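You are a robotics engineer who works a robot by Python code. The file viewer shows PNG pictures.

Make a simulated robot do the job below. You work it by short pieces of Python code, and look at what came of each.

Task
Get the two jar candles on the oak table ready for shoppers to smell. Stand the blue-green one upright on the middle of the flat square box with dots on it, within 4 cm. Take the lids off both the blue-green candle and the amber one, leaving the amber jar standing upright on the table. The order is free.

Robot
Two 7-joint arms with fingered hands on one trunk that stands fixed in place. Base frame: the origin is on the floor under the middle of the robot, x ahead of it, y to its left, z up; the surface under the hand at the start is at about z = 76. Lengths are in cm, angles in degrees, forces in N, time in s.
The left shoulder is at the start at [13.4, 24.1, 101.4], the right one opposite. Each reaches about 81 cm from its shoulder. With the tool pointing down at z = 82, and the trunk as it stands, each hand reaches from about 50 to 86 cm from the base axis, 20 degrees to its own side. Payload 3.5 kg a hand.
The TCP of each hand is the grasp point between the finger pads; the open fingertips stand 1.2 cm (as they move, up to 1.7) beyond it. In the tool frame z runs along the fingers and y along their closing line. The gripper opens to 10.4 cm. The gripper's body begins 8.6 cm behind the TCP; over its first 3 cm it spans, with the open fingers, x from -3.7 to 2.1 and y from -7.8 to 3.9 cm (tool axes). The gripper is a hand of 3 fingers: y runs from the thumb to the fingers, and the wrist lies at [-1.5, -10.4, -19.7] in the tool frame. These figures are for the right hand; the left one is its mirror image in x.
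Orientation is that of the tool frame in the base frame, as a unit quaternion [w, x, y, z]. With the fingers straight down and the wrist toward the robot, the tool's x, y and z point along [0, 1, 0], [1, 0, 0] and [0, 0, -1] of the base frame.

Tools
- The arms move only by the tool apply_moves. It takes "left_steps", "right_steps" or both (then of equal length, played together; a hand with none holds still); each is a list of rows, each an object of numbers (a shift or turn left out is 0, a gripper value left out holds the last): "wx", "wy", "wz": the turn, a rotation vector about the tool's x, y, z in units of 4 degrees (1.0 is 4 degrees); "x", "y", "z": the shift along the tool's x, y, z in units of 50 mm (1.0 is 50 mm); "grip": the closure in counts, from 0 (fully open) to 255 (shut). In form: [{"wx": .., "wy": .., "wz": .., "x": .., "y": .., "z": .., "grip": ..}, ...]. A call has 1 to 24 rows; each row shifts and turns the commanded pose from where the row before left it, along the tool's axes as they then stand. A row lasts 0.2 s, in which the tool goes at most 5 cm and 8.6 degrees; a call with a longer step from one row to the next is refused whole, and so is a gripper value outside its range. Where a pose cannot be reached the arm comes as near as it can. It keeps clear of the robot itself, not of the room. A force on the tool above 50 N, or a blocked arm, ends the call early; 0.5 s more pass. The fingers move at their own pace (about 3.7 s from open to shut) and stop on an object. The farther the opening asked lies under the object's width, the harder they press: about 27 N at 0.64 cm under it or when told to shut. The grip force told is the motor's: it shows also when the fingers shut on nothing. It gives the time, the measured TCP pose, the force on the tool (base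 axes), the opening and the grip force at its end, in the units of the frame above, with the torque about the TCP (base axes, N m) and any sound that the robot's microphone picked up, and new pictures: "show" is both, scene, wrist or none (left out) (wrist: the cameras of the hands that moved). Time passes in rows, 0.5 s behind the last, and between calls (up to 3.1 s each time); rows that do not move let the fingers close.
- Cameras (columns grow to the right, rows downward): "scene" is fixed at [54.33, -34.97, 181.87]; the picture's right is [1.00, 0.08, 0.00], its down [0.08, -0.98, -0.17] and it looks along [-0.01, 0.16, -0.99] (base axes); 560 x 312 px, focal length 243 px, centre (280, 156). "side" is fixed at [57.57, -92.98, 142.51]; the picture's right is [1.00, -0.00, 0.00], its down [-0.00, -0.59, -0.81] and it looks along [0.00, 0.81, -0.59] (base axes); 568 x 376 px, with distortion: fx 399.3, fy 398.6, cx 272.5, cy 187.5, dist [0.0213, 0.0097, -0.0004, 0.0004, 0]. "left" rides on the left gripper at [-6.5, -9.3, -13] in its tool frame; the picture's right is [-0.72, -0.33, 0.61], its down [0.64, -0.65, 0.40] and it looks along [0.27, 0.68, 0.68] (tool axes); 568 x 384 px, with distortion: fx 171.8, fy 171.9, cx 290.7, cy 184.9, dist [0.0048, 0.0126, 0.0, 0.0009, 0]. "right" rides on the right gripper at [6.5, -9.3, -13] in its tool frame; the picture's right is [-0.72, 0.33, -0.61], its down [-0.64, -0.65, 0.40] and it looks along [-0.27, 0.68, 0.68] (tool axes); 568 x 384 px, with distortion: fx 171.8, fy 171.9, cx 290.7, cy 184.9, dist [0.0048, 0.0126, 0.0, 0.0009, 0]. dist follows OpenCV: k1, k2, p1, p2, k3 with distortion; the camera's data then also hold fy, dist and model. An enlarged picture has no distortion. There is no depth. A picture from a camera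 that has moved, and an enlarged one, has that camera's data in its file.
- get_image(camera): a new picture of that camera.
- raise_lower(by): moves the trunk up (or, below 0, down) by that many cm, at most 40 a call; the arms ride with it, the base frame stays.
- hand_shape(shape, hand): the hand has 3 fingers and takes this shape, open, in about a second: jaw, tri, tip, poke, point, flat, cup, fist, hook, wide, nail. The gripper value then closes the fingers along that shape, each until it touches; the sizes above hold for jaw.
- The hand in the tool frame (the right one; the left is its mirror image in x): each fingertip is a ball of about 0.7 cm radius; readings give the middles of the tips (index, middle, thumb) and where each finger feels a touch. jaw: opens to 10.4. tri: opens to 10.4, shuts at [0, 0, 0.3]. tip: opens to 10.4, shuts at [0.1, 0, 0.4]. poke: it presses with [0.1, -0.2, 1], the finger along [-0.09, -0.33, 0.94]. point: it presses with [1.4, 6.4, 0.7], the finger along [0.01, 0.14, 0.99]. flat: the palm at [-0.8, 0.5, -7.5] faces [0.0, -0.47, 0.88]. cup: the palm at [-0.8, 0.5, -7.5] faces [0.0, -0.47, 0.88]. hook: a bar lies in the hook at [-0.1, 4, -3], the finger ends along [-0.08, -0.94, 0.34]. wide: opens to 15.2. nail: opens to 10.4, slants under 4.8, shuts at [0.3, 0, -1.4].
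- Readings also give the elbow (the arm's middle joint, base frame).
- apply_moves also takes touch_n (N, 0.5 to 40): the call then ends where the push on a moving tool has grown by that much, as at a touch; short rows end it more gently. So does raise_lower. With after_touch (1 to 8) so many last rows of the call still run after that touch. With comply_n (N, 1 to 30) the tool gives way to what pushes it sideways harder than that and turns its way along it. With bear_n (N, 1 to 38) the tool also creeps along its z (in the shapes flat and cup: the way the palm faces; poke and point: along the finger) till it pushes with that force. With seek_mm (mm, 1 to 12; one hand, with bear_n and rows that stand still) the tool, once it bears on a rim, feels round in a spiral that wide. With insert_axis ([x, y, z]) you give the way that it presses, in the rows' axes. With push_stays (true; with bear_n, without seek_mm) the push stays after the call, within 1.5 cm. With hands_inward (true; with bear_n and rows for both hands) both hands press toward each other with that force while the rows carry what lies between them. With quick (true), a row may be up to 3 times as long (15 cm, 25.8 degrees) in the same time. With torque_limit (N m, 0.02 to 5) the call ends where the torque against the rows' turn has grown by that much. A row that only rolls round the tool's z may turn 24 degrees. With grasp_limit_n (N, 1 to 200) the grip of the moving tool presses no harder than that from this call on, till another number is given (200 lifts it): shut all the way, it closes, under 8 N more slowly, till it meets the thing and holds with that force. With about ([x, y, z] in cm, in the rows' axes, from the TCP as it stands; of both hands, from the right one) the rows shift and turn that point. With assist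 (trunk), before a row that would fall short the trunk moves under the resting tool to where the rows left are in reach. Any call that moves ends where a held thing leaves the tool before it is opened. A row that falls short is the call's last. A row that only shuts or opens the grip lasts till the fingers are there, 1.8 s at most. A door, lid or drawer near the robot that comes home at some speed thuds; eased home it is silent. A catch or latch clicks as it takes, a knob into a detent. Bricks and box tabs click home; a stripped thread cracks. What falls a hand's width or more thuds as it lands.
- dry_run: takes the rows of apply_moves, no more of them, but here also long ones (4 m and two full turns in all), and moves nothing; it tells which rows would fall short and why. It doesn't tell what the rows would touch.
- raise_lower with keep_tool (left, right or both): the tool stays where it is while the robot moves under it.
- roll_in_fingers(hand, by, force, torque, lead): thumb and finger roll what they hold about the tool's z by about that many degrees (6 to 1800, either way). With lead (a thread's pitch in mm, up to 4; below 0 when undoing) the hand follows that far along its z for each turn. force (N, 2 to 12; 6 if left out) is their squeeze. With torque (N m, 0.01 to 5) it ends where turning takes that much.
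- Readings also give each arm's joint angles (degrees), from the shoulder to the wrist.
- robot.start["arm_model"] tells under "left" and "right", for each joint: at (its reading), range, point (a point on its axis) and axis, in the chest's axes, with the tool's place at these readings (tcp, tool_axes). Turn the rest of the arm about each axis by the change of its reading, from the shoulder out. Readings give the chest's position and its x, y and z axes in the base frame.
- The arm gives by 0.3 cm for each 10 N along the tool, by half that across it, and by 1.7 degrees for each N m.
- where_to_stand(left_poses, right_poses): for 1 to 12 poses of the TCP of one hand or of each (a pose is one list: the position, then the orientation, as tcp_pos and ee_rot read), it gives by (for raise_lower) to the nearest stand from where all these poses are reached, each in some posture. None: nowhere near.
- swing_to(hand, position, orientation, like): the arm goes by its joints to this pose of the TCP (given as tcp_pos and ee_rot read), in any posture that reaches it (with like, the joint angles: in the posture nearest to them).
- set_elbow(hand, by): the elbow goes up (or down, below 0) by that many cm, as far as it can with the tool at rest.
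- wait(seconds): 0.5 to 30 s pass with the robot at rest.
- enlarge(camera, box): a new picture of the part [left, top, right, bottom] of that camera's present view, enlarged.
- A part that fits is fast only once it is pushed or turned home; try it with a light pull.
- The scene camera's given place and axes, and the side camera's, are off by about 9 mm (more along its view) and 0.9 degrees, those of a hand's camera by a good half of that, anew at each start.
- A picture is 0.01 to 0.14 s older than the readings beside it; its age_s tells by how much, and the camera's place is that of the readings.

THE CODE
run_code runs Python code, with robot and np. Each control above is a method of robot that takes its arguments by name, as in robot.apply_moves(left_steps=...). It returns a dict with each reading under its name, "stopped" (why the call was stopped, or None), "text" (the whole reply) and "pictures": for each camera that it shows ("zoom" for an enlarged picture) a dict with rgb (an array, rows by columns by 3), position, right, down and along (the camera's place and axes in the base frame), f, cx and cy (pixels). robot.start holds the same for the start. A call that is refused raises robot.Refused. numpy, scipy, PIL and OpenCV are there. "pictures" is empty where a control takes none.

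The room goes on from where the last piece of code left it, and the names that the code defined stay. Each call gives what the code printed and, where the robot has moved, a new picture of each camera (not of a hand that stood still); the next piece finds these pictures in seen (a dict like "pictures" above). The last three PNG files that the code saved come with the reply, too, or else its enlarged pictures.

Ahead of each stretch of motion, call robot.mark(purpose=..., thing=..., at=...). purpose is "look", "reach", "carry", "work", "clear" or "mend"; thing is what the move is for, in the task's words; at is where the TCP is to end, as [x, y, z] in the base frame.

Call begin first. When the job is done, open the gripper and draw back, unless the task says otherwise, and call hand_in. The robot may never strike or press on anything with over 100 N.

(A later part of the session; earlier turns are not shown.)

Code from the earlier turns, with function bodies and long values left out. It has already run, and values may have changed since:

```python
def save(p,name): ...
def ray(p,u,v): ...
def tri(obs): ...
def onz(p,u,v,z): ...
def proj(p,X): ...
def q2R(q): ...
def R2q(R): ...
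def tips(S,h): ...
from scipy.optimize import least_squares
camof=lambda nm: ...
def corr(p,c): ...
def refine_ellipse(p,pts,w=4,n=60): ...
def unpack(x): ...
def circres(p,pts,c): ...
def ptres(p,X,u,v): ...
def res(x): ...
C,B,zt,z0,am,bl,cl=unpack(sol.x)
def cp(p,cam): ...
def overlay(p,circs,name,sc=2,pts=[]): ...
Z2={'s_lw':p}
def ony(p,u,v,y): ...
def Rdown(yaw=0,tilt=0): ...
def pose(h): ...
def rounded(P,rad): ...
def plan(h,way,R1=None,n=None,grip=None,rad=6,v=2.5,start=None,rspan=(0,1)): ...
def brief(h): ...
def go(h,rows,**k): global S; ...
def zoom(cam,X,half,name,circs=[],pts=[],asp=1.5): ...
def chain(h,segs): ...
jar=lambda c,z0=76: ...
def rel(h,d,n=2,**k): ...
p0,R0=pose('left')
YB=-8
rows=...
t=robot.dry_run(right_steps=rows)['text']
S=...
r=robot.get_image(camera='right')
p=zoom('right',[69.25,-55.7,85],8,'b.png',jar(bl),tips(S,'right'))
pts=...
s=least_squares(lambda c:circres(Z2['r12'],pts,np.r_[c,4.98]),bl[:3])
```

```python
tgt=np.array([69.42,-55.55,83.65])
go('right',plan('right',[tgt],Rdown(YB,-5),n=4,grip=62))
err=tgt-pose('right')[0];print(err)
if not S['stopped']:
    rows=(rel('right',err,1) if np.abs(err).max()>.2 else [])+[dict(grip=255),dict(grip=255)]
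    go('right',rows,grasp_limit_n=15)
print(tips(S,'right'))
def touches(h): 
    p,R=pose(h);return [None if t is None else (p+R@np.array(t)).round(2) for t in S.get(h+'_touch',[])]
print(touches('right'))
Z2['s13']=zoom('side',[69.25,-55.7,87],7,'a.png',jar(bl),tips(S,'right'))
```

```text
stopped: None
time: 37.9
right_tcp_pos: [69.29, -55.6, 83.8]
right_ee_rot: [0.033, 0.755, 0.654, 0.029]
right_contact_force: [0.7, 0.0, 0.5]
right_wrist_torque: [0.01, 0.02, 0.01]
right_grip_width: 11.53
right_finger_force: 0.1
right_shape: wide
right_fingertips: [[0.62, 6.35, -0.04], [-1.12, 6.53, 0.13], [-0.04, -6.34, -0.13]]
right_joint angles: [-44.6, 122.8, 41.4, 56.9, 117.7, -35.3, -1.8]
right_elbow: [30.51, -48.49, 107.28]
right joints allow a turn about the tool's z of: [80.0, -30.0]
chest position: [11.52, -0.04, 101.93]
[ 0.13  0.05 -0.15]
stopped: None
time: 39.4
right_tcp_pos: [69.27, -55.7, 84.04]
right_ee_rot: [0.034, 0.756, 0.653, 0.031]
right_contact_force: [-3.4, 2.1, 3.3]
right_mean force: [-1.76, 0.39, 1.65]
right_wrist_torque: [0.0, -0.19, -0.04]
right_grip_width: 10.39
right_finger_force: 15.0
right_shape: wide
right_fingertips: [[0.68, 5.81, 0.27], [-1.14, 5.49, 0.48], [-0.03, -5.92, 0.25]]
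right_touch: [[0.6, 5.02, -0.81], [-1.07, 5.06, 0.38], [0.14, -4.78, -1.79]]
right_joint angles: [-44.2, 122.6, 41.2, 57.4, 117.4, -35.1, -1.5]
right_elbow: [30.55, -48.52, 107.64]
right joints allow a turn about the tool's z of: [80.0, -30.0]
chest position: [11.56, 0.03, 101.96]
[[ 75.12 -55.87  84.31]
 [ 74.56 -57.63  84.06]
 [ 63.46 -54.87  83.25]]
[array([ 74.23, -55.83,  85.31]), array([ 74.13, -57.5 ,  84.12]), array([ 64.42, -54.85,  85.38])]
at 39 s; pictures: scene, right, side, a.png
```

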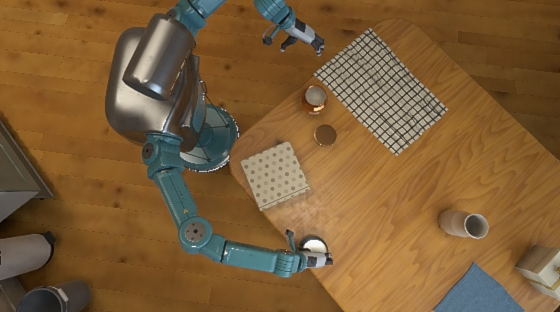

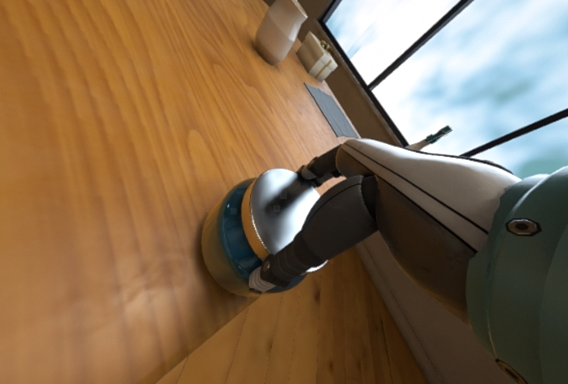

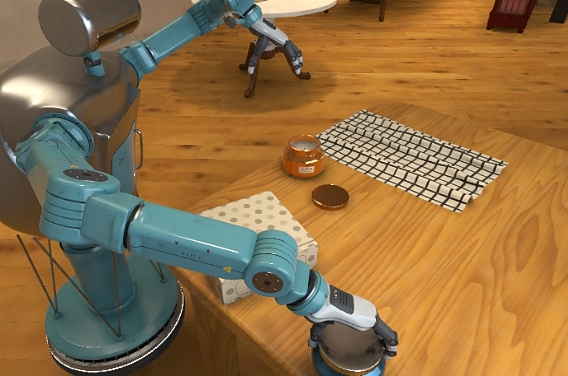

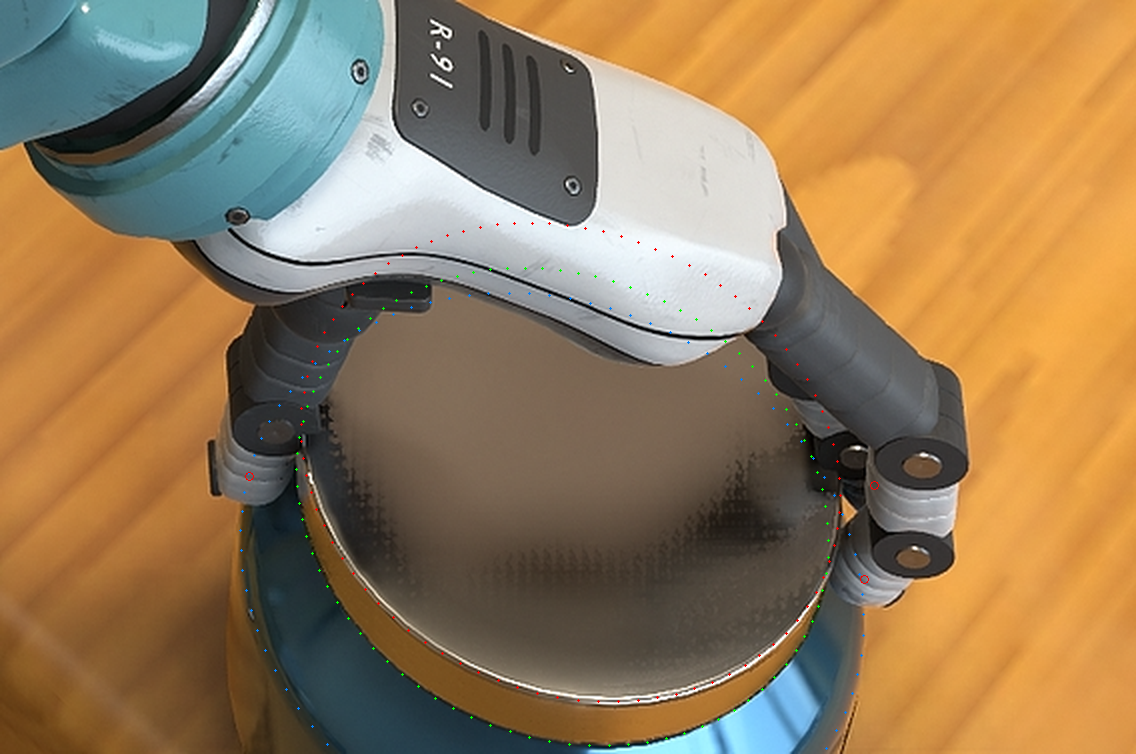

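```python
robot.mark(purpose='work',thing='lid of the blue-green candle',at=[69.3,-55.7,85.1])
go('right',rel('right',[0,0,1.1],4))
print(tips(S,'right'),touches('right'))
Z2['r14']=zoom('right',[69.25,-55.7,83],9,'a.png',jar([69.45,-55.75]),tips(S,'right'))
Z2['s14']=zoom('side',[69.25,-55.7,87],7,'b.png',jar(bl),tips(S,'right'))
```

```text
stopped: None
time: 40.7
right_tcp_pos: [69.29, -55.46, 84.94]
right_ee_rot: [0.034, 0.756, 0.653, 0.029]
right_contact_force: [-0.6, 0.3, 0.4]
right_wrist_torque: [0.01, 0.0, 0.0]
right_grip_width: 9.76
right_finger_force: 14.8
right_shape: wide
right_fingertips: [[0.57, 5.75, 0.27], [-1.14, 5.49, 0.48], [-0.09, -5.9, 0.15]]
right_touch: [[0.58, 5.04, -0.49], [-1.1, 5.13, 0.41], [0.06, -4.88, -1.19]]
right_joint angles: [-43.1, 122.8, 41.3, 57.0, 117.3, -36.6, -1.6]
right_elbow: [30.01, -48.37, 107.61]
right joints allow a turn about the tool's z of: [80.0, -30.0]
chest position: [11.62, 0.09, 102.05]
heard: pop
[[ 75.06 -55.73  85.18]
 [ 74.58 -57.39  84.95]
 [ 63.48 -54.7   84.26]] [array([ 74.3 , -55.61,  85.88]), array([ 74.22, -57.3 ,  84.99]), array([ 64.38, -54.68,  85.69])]
at 41 s; pictures: scene, right, side, a.png, b.png
```

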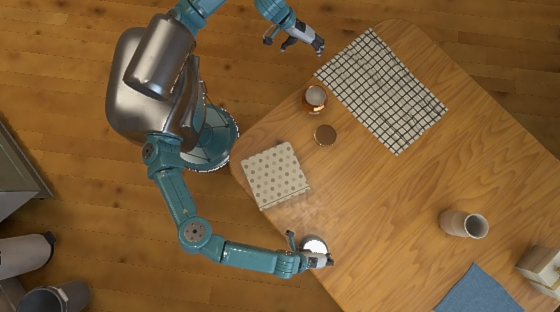

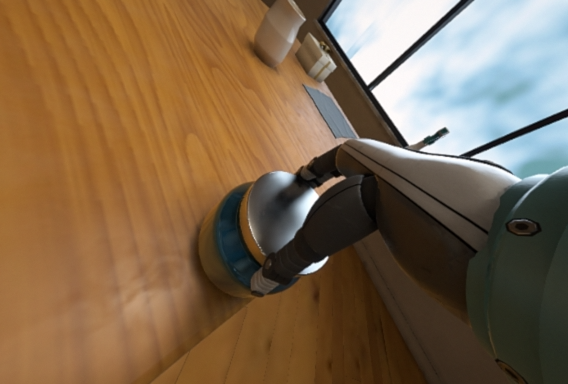

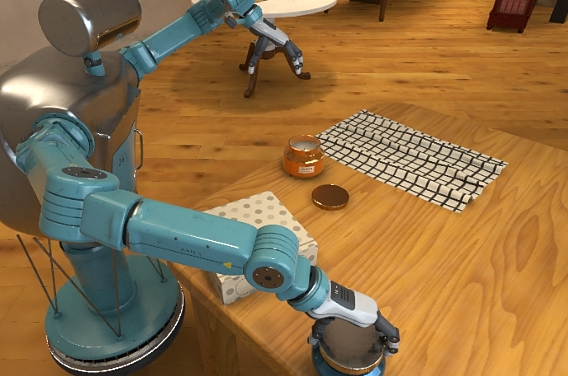

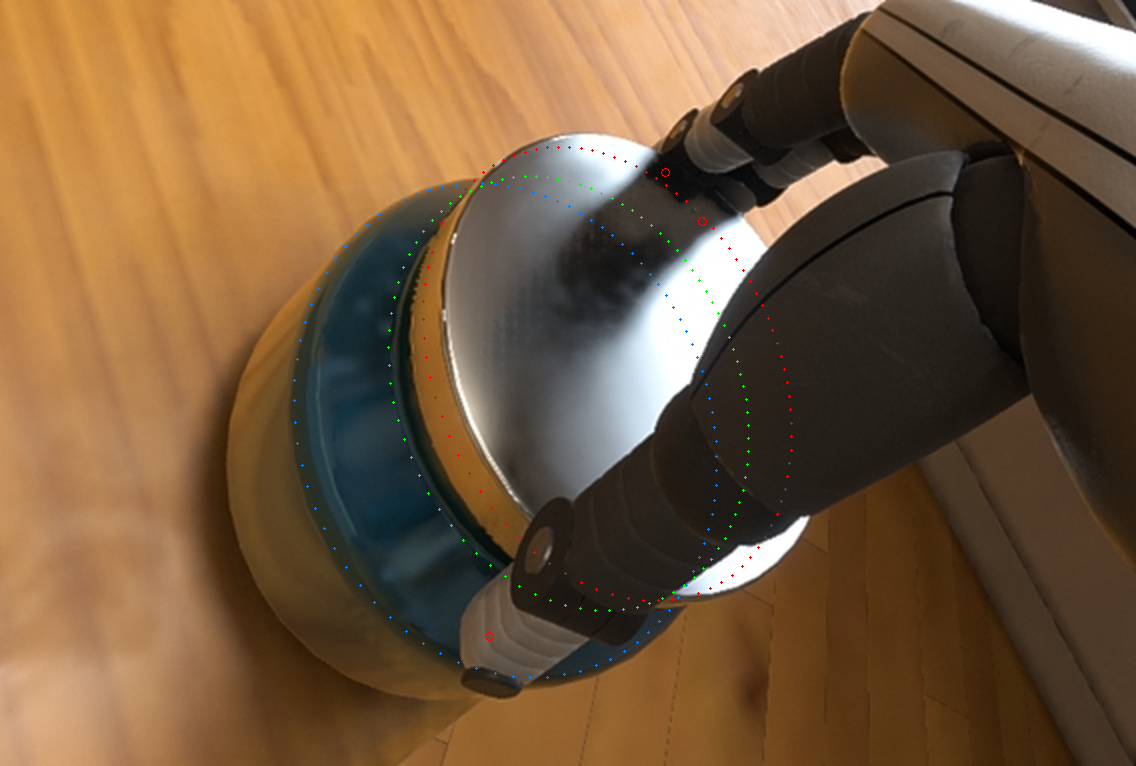

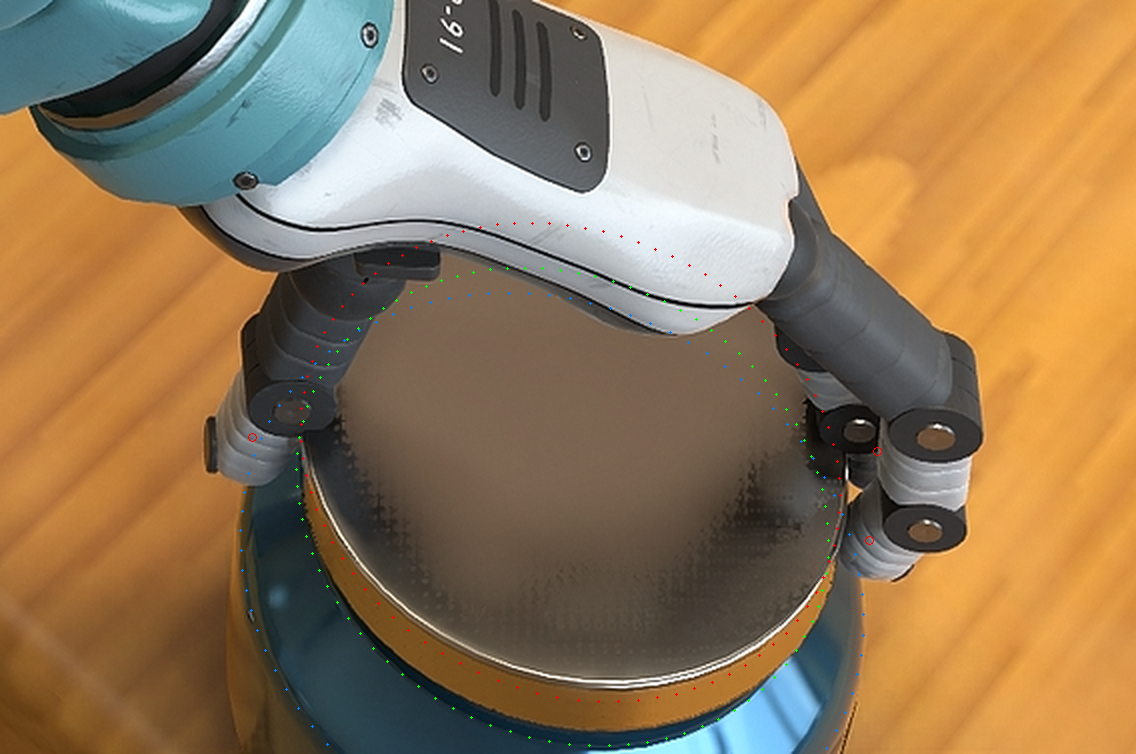

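```python
robot.mark(purpose='carry',thing='lid of the blue-green candle',at=[74,-41,77.1])
p0,R0=pose('right')
rows=plan('right',[[p0[0],p0[1]-.1,91],[74,-41,88],[74,-41,77.9]],Rdown(0,-1.5),rad=4,v=2.2,rspan=(.15,.8))
t=robot.dry_run(right_steps=rows)['text'];print(len(rows),t)
if t.startswith('every'):
    go('right',rows,grasp_limit_n=8)
    Z2['s15']=zoom('side',[74,-41,79],7,'a.png',[],tips(S,'right'));print(tips(S,'right'))
    Z2['c15']=zoom('scene',[69.3,-55.7,83],8,'b.png',[(69.3,-55.7,85.15,4.68)])
    Z2['s16']=zoom('side',[69.3,-55.7,85],7,'c.png',[(69.3,-55.7,85.15,4.68),(69.3,-55.7,83.3,4.68)])
```

```text
19 every row is in reach
right fingertips at the last pose, as now bent (base frame): [[79.7, -40.5, 77.7], [79.5, -42.2, 77.6], [68.1, -41.2, 77.6]]
stopped: None
time: 44.7
right_tcp_pos: [74.12, -41.07, 77.84]
right_ee_rot: [0.008, 0.705, 0.709, 0.011]
right_contact_force: [-0.6, -0.3, 0.5]
right_wrist_torque: [0.01, -0.01, -0.02]
right_grip_width: 9.48
right_finger_force: 8.2
right_shape: wide
right_fingertips: [[0.53, 5.59, 0.3], [-1.19, 5.43, 0.53], [-0.02, -5.95, 0.2]]
right_touch: [[0.63, 4.93, -0.45], [-1.06, 4.96, 0.55], [0.01, -5.05, -0.63]]
right_joint angles: [-53.5, 137.8, 42.1, 59.9, 114.5, -29.5, 10.5]
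right_elbow: [36.84, -42.63, 106.34]
right joints allow a turn about the tool's z of: [60.0, -30.0]
chest position: [11.61, 0.1, 102.05]
[[ 79.71 -40.51  77.69]
 [ 79.57 -42.23  77.45]
 [ 68.18 -41.12  77.48]]
at 45 s; pictures: scene, right, side, a.png, b.png, c.png
```

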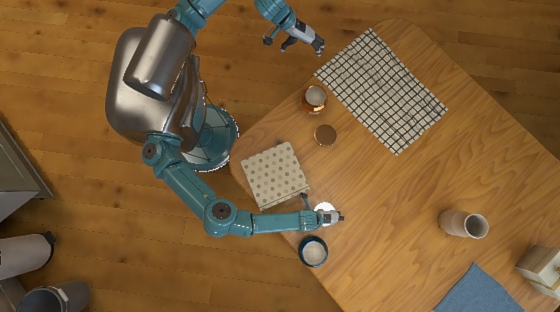

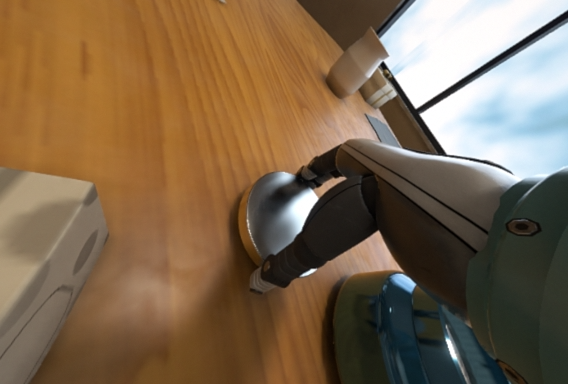

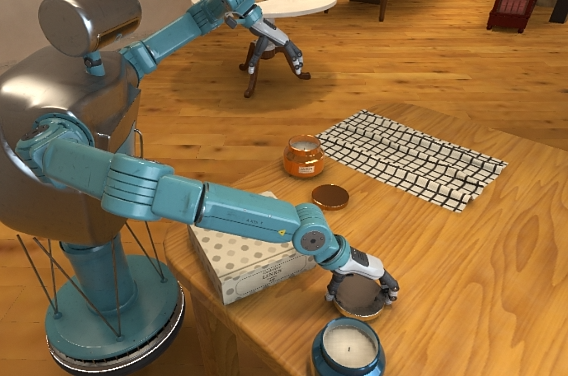

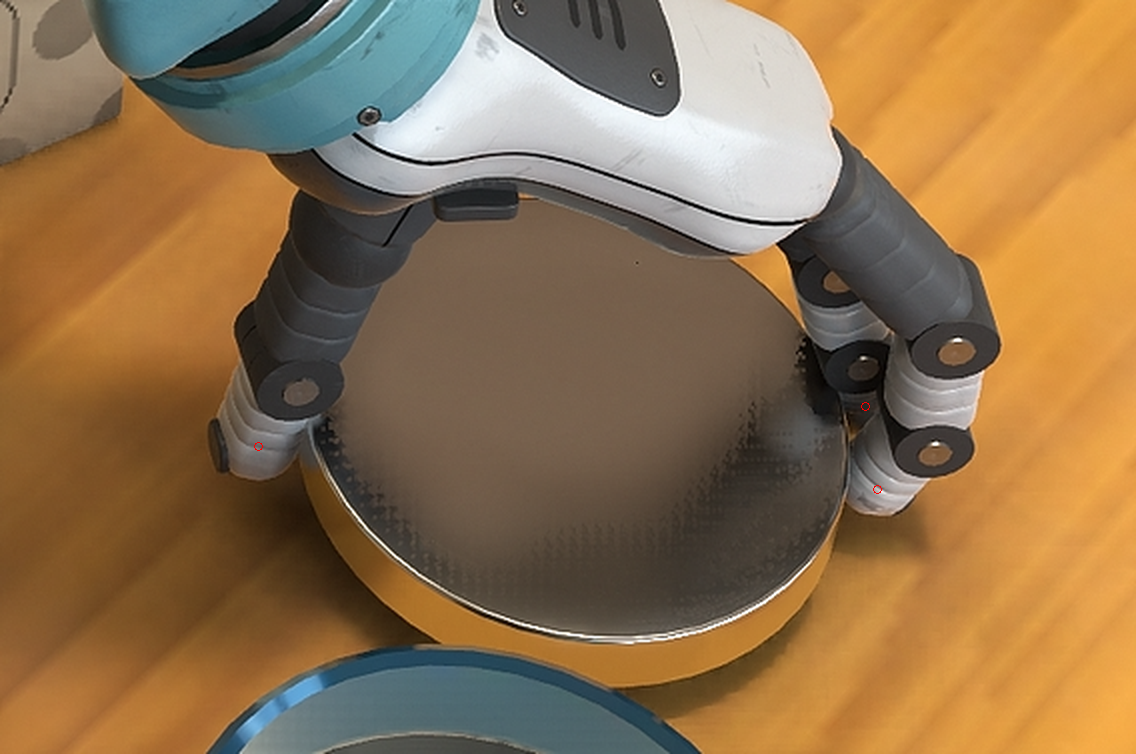

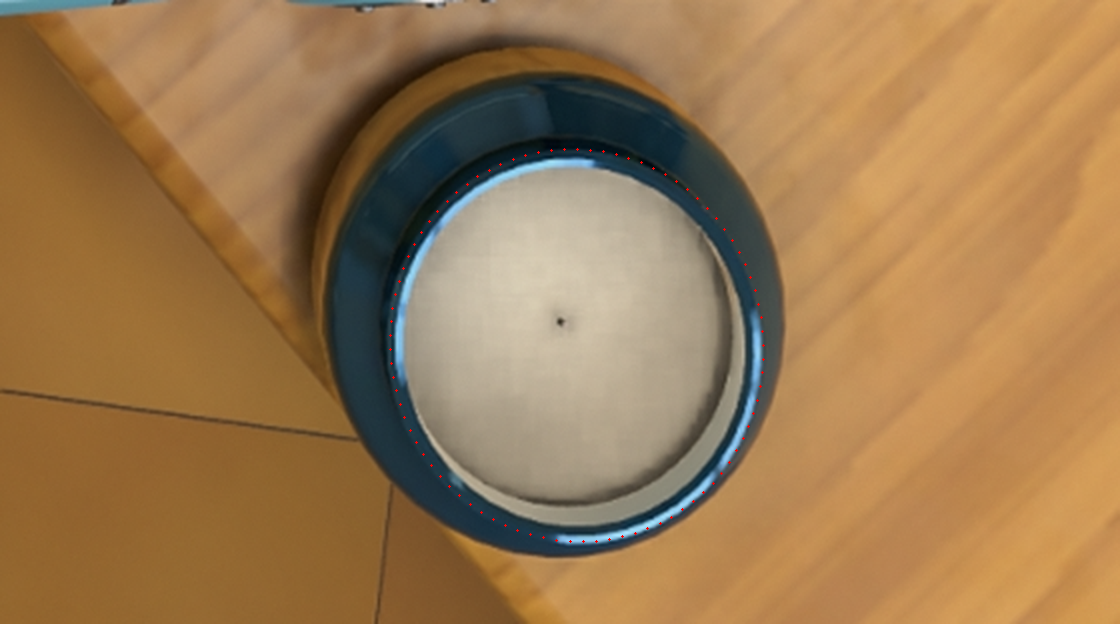

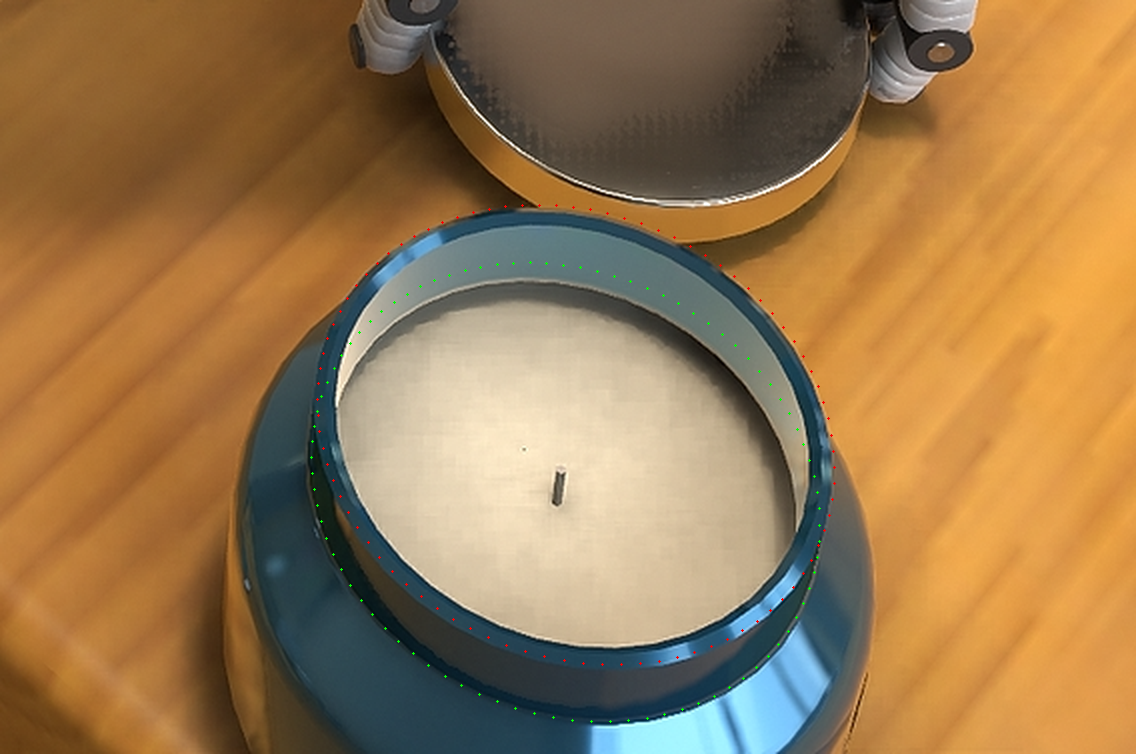

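```python
go('right',rel('right',[0,0,-0.8],3),touch_n=2.5)
robot.mark(purpose='clear',thing='lid of the blue-green candle',at=[74,-41,77.1])
go('right',[dict(grip=58)])
Z2['s17']=zoom('side',[74,-41,79],7,'a.png',[(74,-41.2,77.46,4.98)],tips(S,'right'));print(tips(S,'right'))
```

```text
stopped: None
time: 45.6
right_tcp_pos: [74.06, -41.05, 77.14]
right_ee_rot: [0.008, 0.705, 0.709, 0.011]
right_contact_force: [0.1, 0.6, 0.0]
right_wrist_torque: [0.01, 0.03, -0.01]
right_grip_width: 9.48
right_finger_force: 8.0
right_shape: wide
right_fingertips: [[0.53, 5.59, 0.3], [-1.19, 5.43, 0.53], [-0.02, -5.95, 0.2]]
right_touch: [[0.6, 4.92, -0.52], [-1.11, 5.04, 0.45], [-0.02, -5.12, -0.73]]
right_joint angles: [-54.6, 138.0, 42.2, 59.6, 114.5, -28.6, 10.4]
right_elbow: [36.63, -42.86, 106.12]
right joints allow a turn about the tool's z of: [60.0, -30.0]
chest position: [11.6, 0.1, 102.05]
stopped: None
time: 47.1
right_tcp_pos: [74.05, -41.05, 77.16]
right_ee_rot: [0.008, 0.705, 0.709, 0.011]
right_contact_force: [-0.6, -0.2, 0.0]
right_mean force: [0.05, 0.15, -0.26]
right_wrist_torque: [0.0, -0.02, -0.02]
right_grip_width: 11.82
right_finger_force: 0.1
right_shape: wide
right_fingertips: [[0.62, 6.59, -0.15], [-1.04, 6.59, -0.05], [0.1, -6.63, -0.19]]
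right_joint angles: [-54.5, 138.0, 42.2, 59.6, 114.4, -28.6, 10.5]
right_elbow: [36.63, -42.86, 106.12]
right joints allow a turn about the tool's z of: [60.0, -30.0]
chest position: [11.6, 0.1, 102.05]
[[ 80.63 -40.39  77.49]
 [ 80.64 -42.05  77.38]
 [ 67.42 -40.99  77.17]]
at 47 s; pictures: scene, right, side, a.png
```

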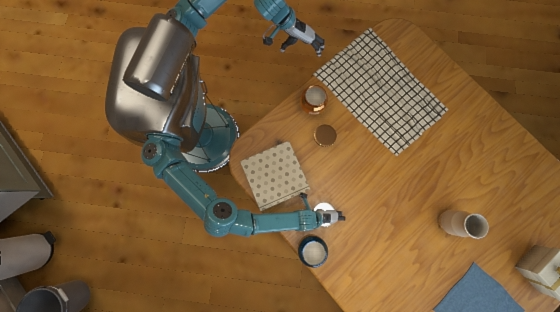

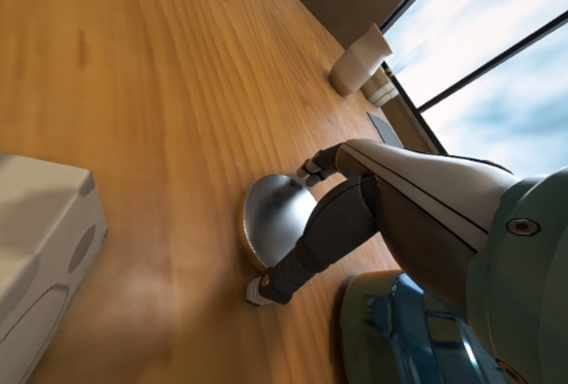

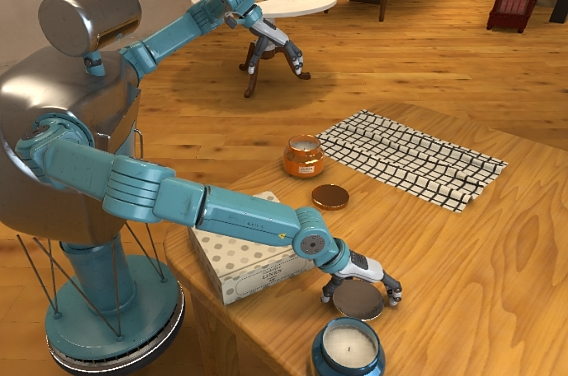

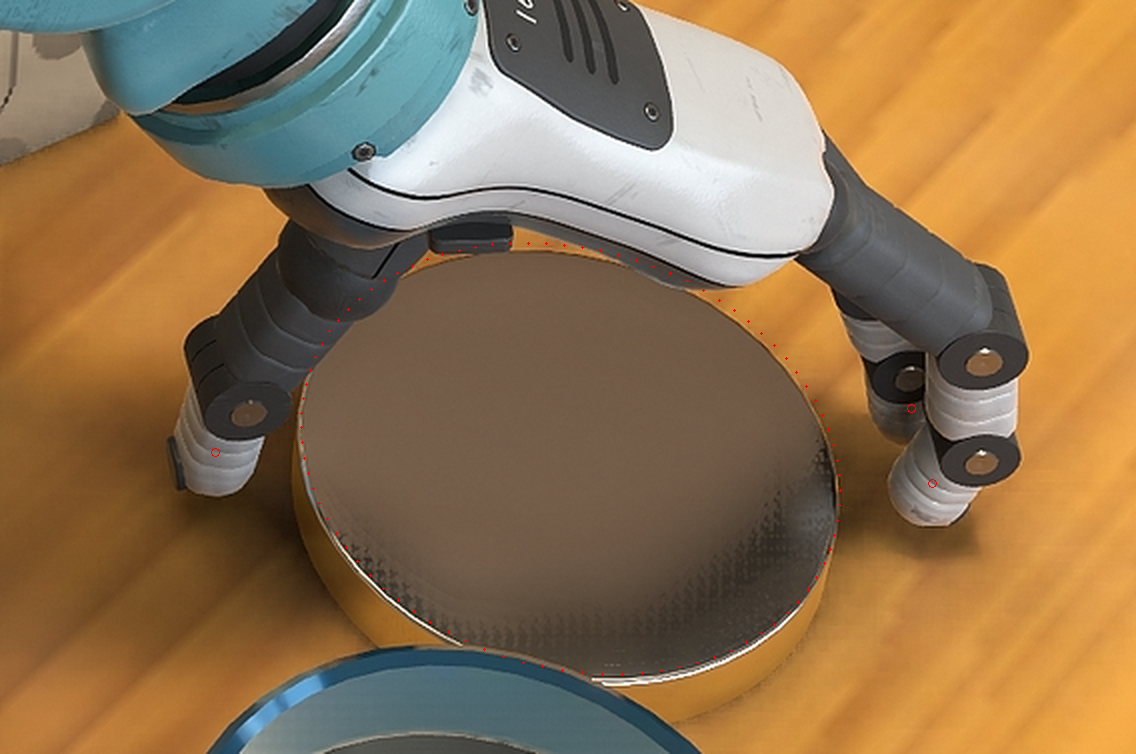

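```python
tgt=np.array([69.35,-55.45,83.45]);RJ=Rdown(YB,-9.5)
rows=chain('right',[([[74,-41,89.5],[tgt[0],tgt[1],90.5],tgt],RJ,10),([[69.3,-55.5,87],[62,-43.5,92.5],[51.85,-26.55,92.5],[51.85,-26.55,90.2]],RJ,14)])
t=robot.dry_run(right_steps=rows)['text'];print(t)
if t.startswith('every'):
    robot.mark(purpose='reach',thing='blue-green candle',at=list(map(float,tgt)))
    go('right',plan('right',[[74,-41.05,89.5],[tgt[0],tgt[1],90.5],tgt],RJ,rad=4,v=2.6,rspan=(.2,.8),grip=55))
    print(tips(S,'right'))
    neck=lambda c,z0=76:[(c[0],c[1],z0+9.15,4.68),(c[0],c[1],z0+7.3,4.68),(c[0],c[1],z0+5.7,5.95)]
    Z2['r18']=zoom('right',[69.25,-55.7,83],9,'a.png',neck([69.45,-55.75]),tips(S,'right'))
    Z2['s18']=zoom('side',[69.25,-55.7,86],7,'b.png',neck([69.28,-55.72]),tips(S,'right'))
```

```text
every row is in reach
right fingertips at the last pose, as now bent (base frame): [[58.4, -26.8, 91.2], [58.2, -28.5, 91.1], [45.4, -25.4, 89.1]]
stopped: None
time: 50.8
right_tcp_pos: [69.16, -55.32, 83.24]
right_ee_rot: [0.062, 0.753, 0.652, 0.054]
right_contact_force: [0.5, -0.4, 0.7]
right_wrist_torque: [0.0, -0.01, 0.0]
right_grip_width: 11.69
right_finger_force: 0.0
right_shape: wide
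right_fingertips: [[0.62, 6.59, -0.15], [-1.04, 6.59, -0.05], [0.04, -6.74, -0.18]]
right_joint angles: [-42.6, 119.0, 39.9, 64.1, 110.3, -28.3, 4.4]
right_elbow: [28.75, -49.22, 107.44]
right joints allow a turn about the tool's z of: [0.0, 0.0]
chest position: [11.61, 0.09, 102.05]
[[ 75.66 -55.63  84.47]
 [ 75.44 -57.28  84.37]
 [ 62.56 -54.33  82.31]]
at 51 s; pictures: scene, right, side, a.png, b.png
```

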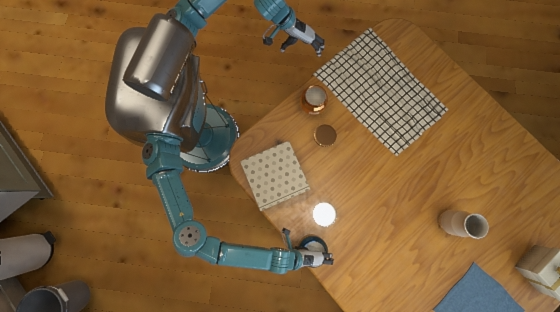

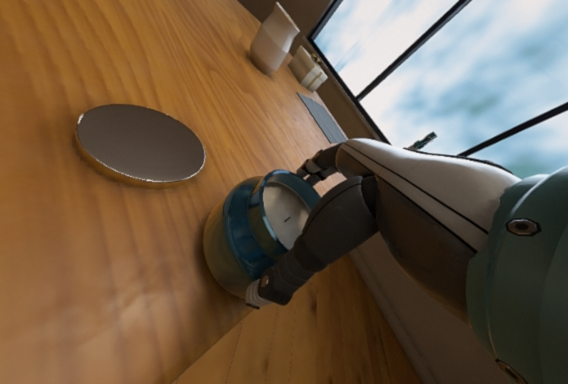

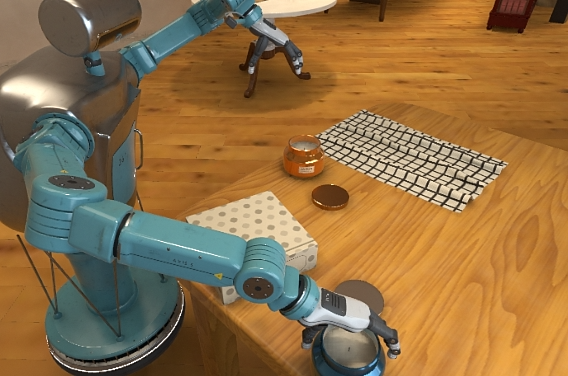

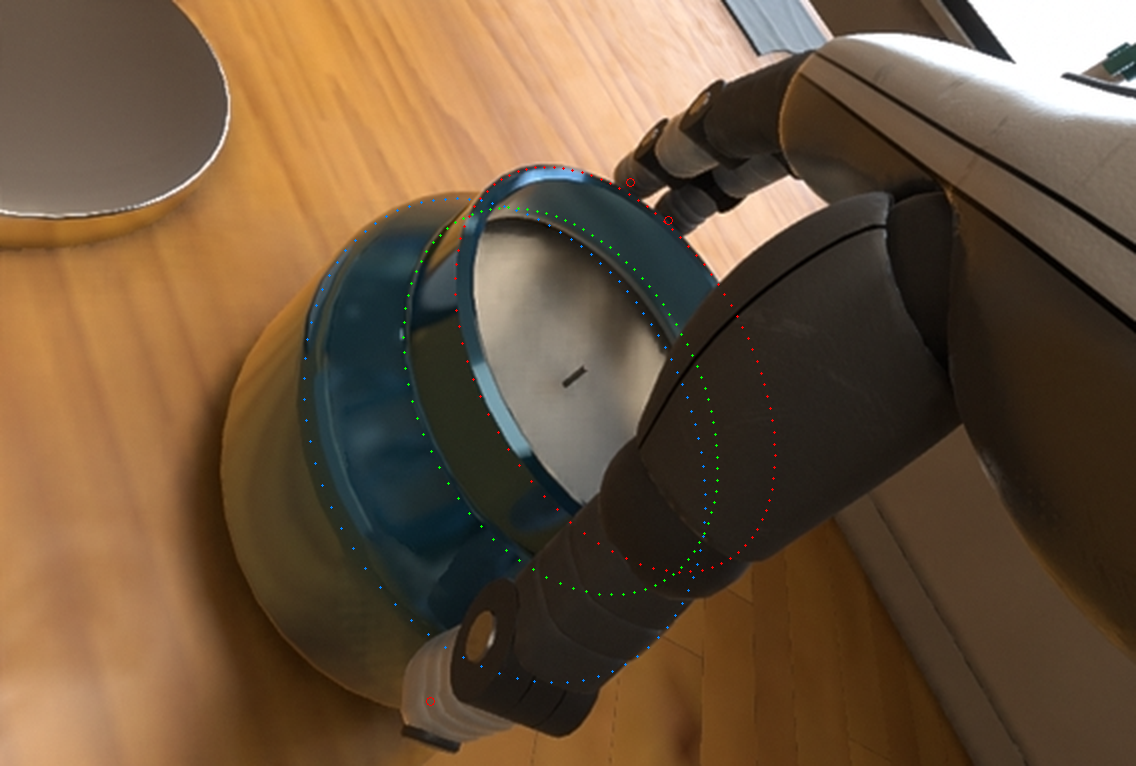

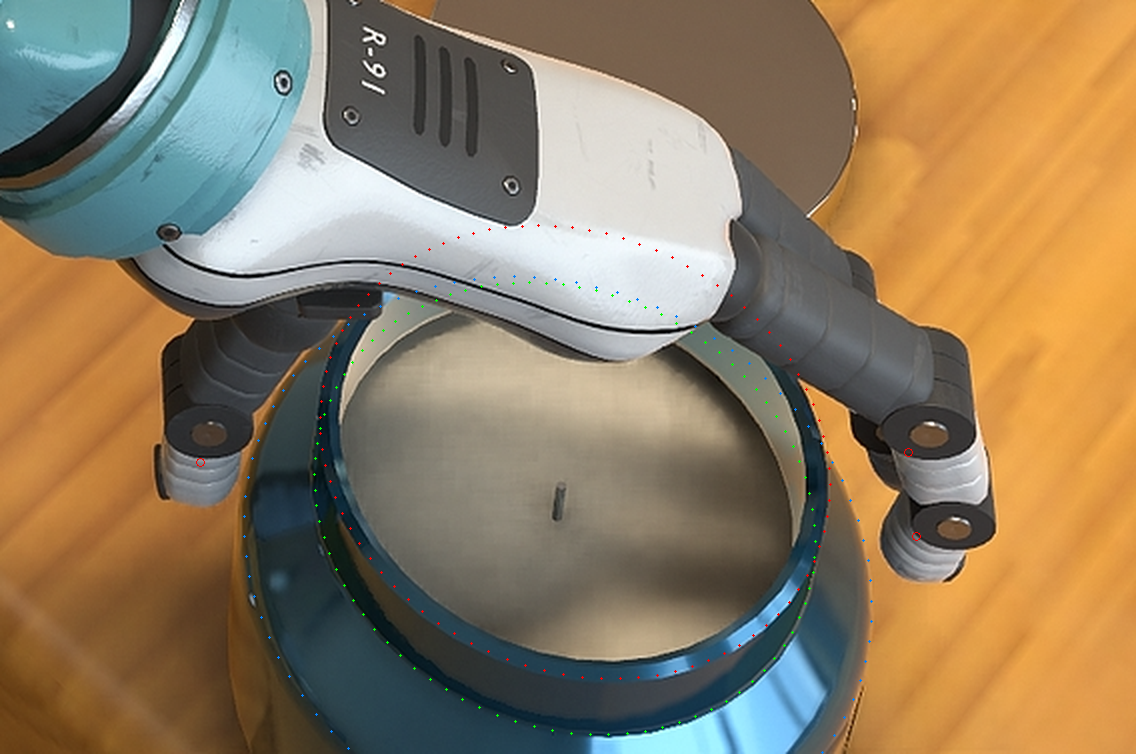

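```python
go('right',[dict(grip=255),dict(grip=255)],grasp_limit_n=25)
print(tips(S,'right'),touches('right'))
Z2['r19']=zoom('right',[69.25,-55.7,83],9,'a.png',neck([69.45,-55.75]),tips(S,'right'))
Z2['s19']=zoom('side',[69.25,-55.7,86],7,'b.png',neck([69.28,-55.72]),tips(S,'right'))
```

```text
stopped: None
time: 52.6
right_tcp_pos: [69.2, -55.45, 83.67]
right_ee_rot: [0.06, 0.753, 0.653, 0.053]
right_contact_force: [-0.6, -1.3, 3.8]
right_mean force: [-0.54, 0.02, 1.31]
right_wrist_torque: [0.08, 0.32, -0.06]
right_grip_width: 9.83
right_finger_force: 25.3
right_shape: wide
right_fingertips: [[0.64, 5.55, 0.48], [-1.06, 5.08, 0.47], [-0.01, -5.97, 0.16]]
right_touch: [[0.56, 4.87, -0.82], [-1.0, 4.58, 0.27], [-0.1, -5.62, 0.53]]
right_joint angles: [-42.4, 119.2, 40.1, 63.7, 110.7, -29.2, 4.1]
right_elbow: [28.83, -49.52, 107.02]
right joints allow a turn about the tool's z of: [0.0, 0.0]
chest position: [11.57, 0.12, 102.06]
[[ 74.79 -55.6   84.08]
 [ 74.09 -57.22  84.02]
 [ 63.39 -54.63  82.56]] [array([ 73.91, -55.56,  85.26]), array([ 73.58, -57.09,  84.13]), array([ 63.78, -54.77,  82.25])]
at 53 s; pictures: scene, right, side, a.png, b.png
```

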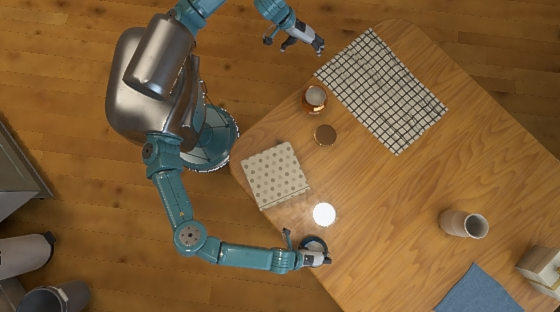

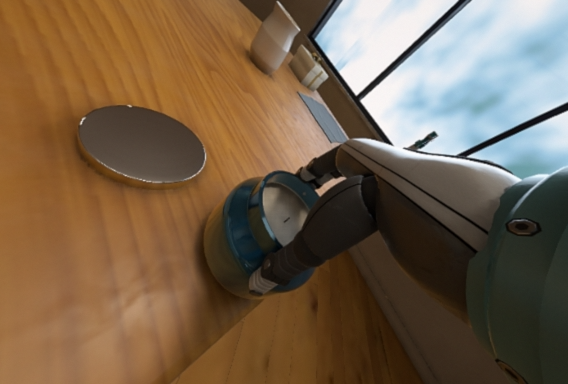

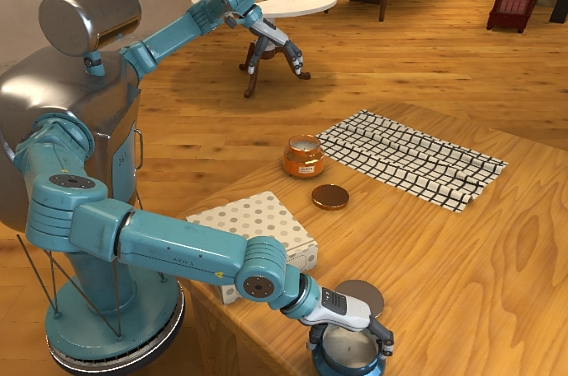

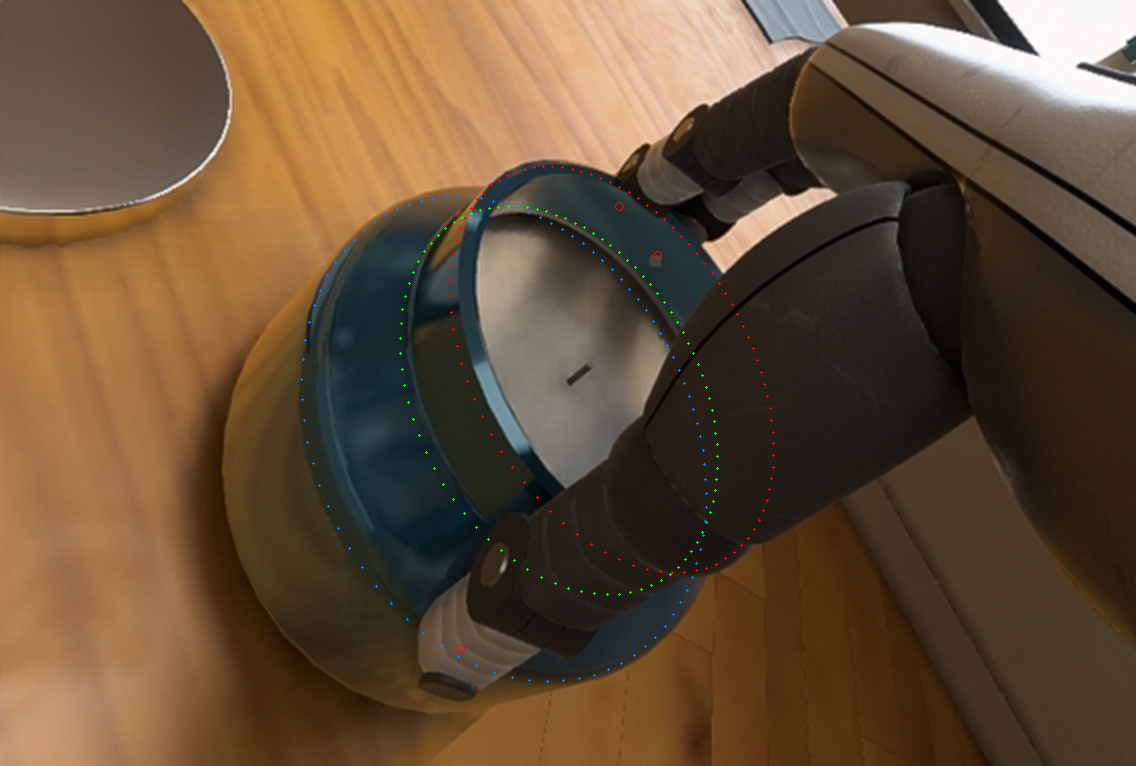

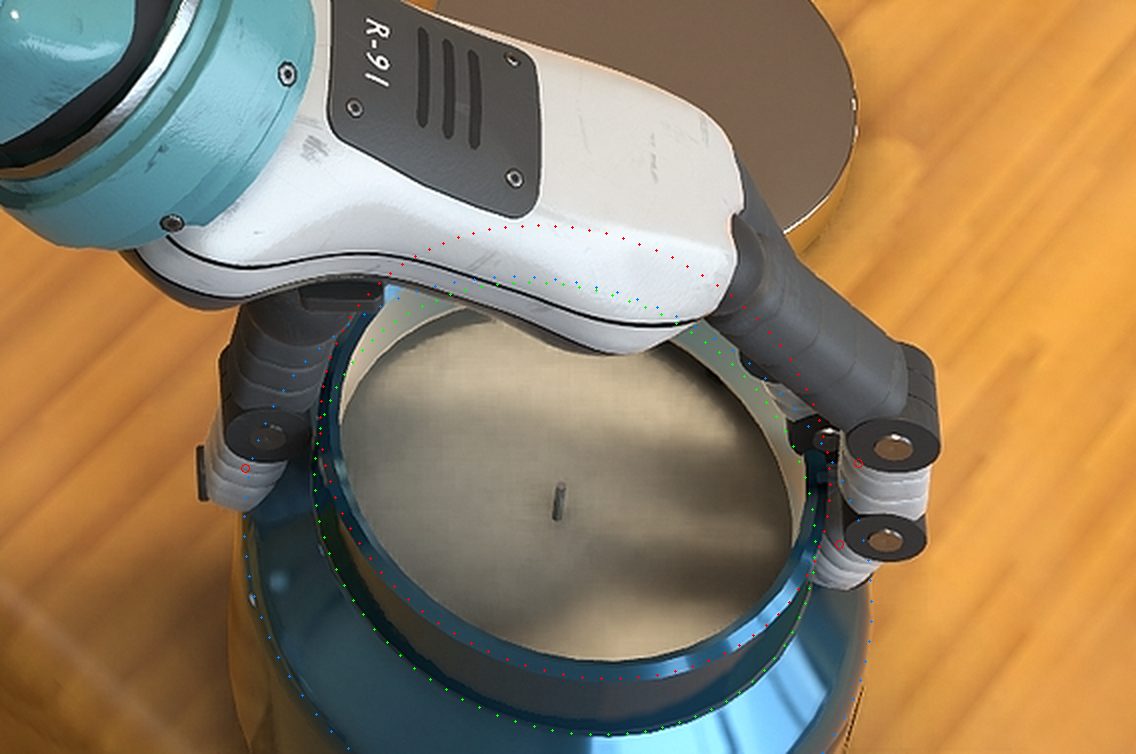

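```python
robot.mark(purpose='carry',thing='blue-green candle',at=[51.8,-26.6,90.7])
go('right',rel('right',[0,0,1.6],4)+[{},{}])
print(tips(S,'right'),touches('right'))
def inhand(name):
    p=cp(robot.enlarge(camera='right',box=[190,150,360,310])['pictures']['zoom'],'right');return p
Z2['r20']=zoom('right',np.array([69.25,-55.7,83])+pose('right')[0]-[69.2,-55.45,83.67],9,'a.png',neck([69.45,-55.75],76+pose('right')[0][2]-83.67),tips(S,'right'))
Z2['s20']=zoom('side',[69.25,-55.7,86],7,'b.png',neck([69.28,-55.72]),tips(S,'right'))
```

```text
stopped: None
time: 53.9
right_tcp_pos: [69.17, -55.55, 84.65]
right_ee_rot: [0.06, 0.754, 0.652, 0.053]
right_contact_force: [-0.4, 0.1, -5.7]
right_mean force: [-0.83, 0.27, -5.5]
right_wrist_torque: [0.06, 0.19, -0.03]
right_grip_width: 9.1
right_finger_force: 25.0
right_shape: wide
right_fingertips: [[0.58, 4.74, 0.52], [-1.18, 4.79, 0.35], [0.02, -5.23, 0.31]]
right_touch: [[0.61, 4.21, -0.68], [-0.95, 4.39, 0.4], [-0.07, -4.67, -0.24]]
right_joint angles: [-40.9, 119.3, 40.2, 63.7, 110.5, -30.8, 4.0]
right_elbow: [28.7, -49.23, 107.75]
right joints allow a turn about the tool's z of: [0.0, -30.0]
chest position: [11.65, 0.06, 102.04]
[[ 73.97 -55.66  84.89]
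 [ 73.73 -57.41  85.07]
 [ 64.11 -54.79  83.51]] [array([ 73.26, -55.53,  85.99]), array([ 73.38, -57.12,  84.95]), array([ 64.56, -54.95,  84.14])]
at 54 s; pictures: scene, right, side, a.png, b.png
```

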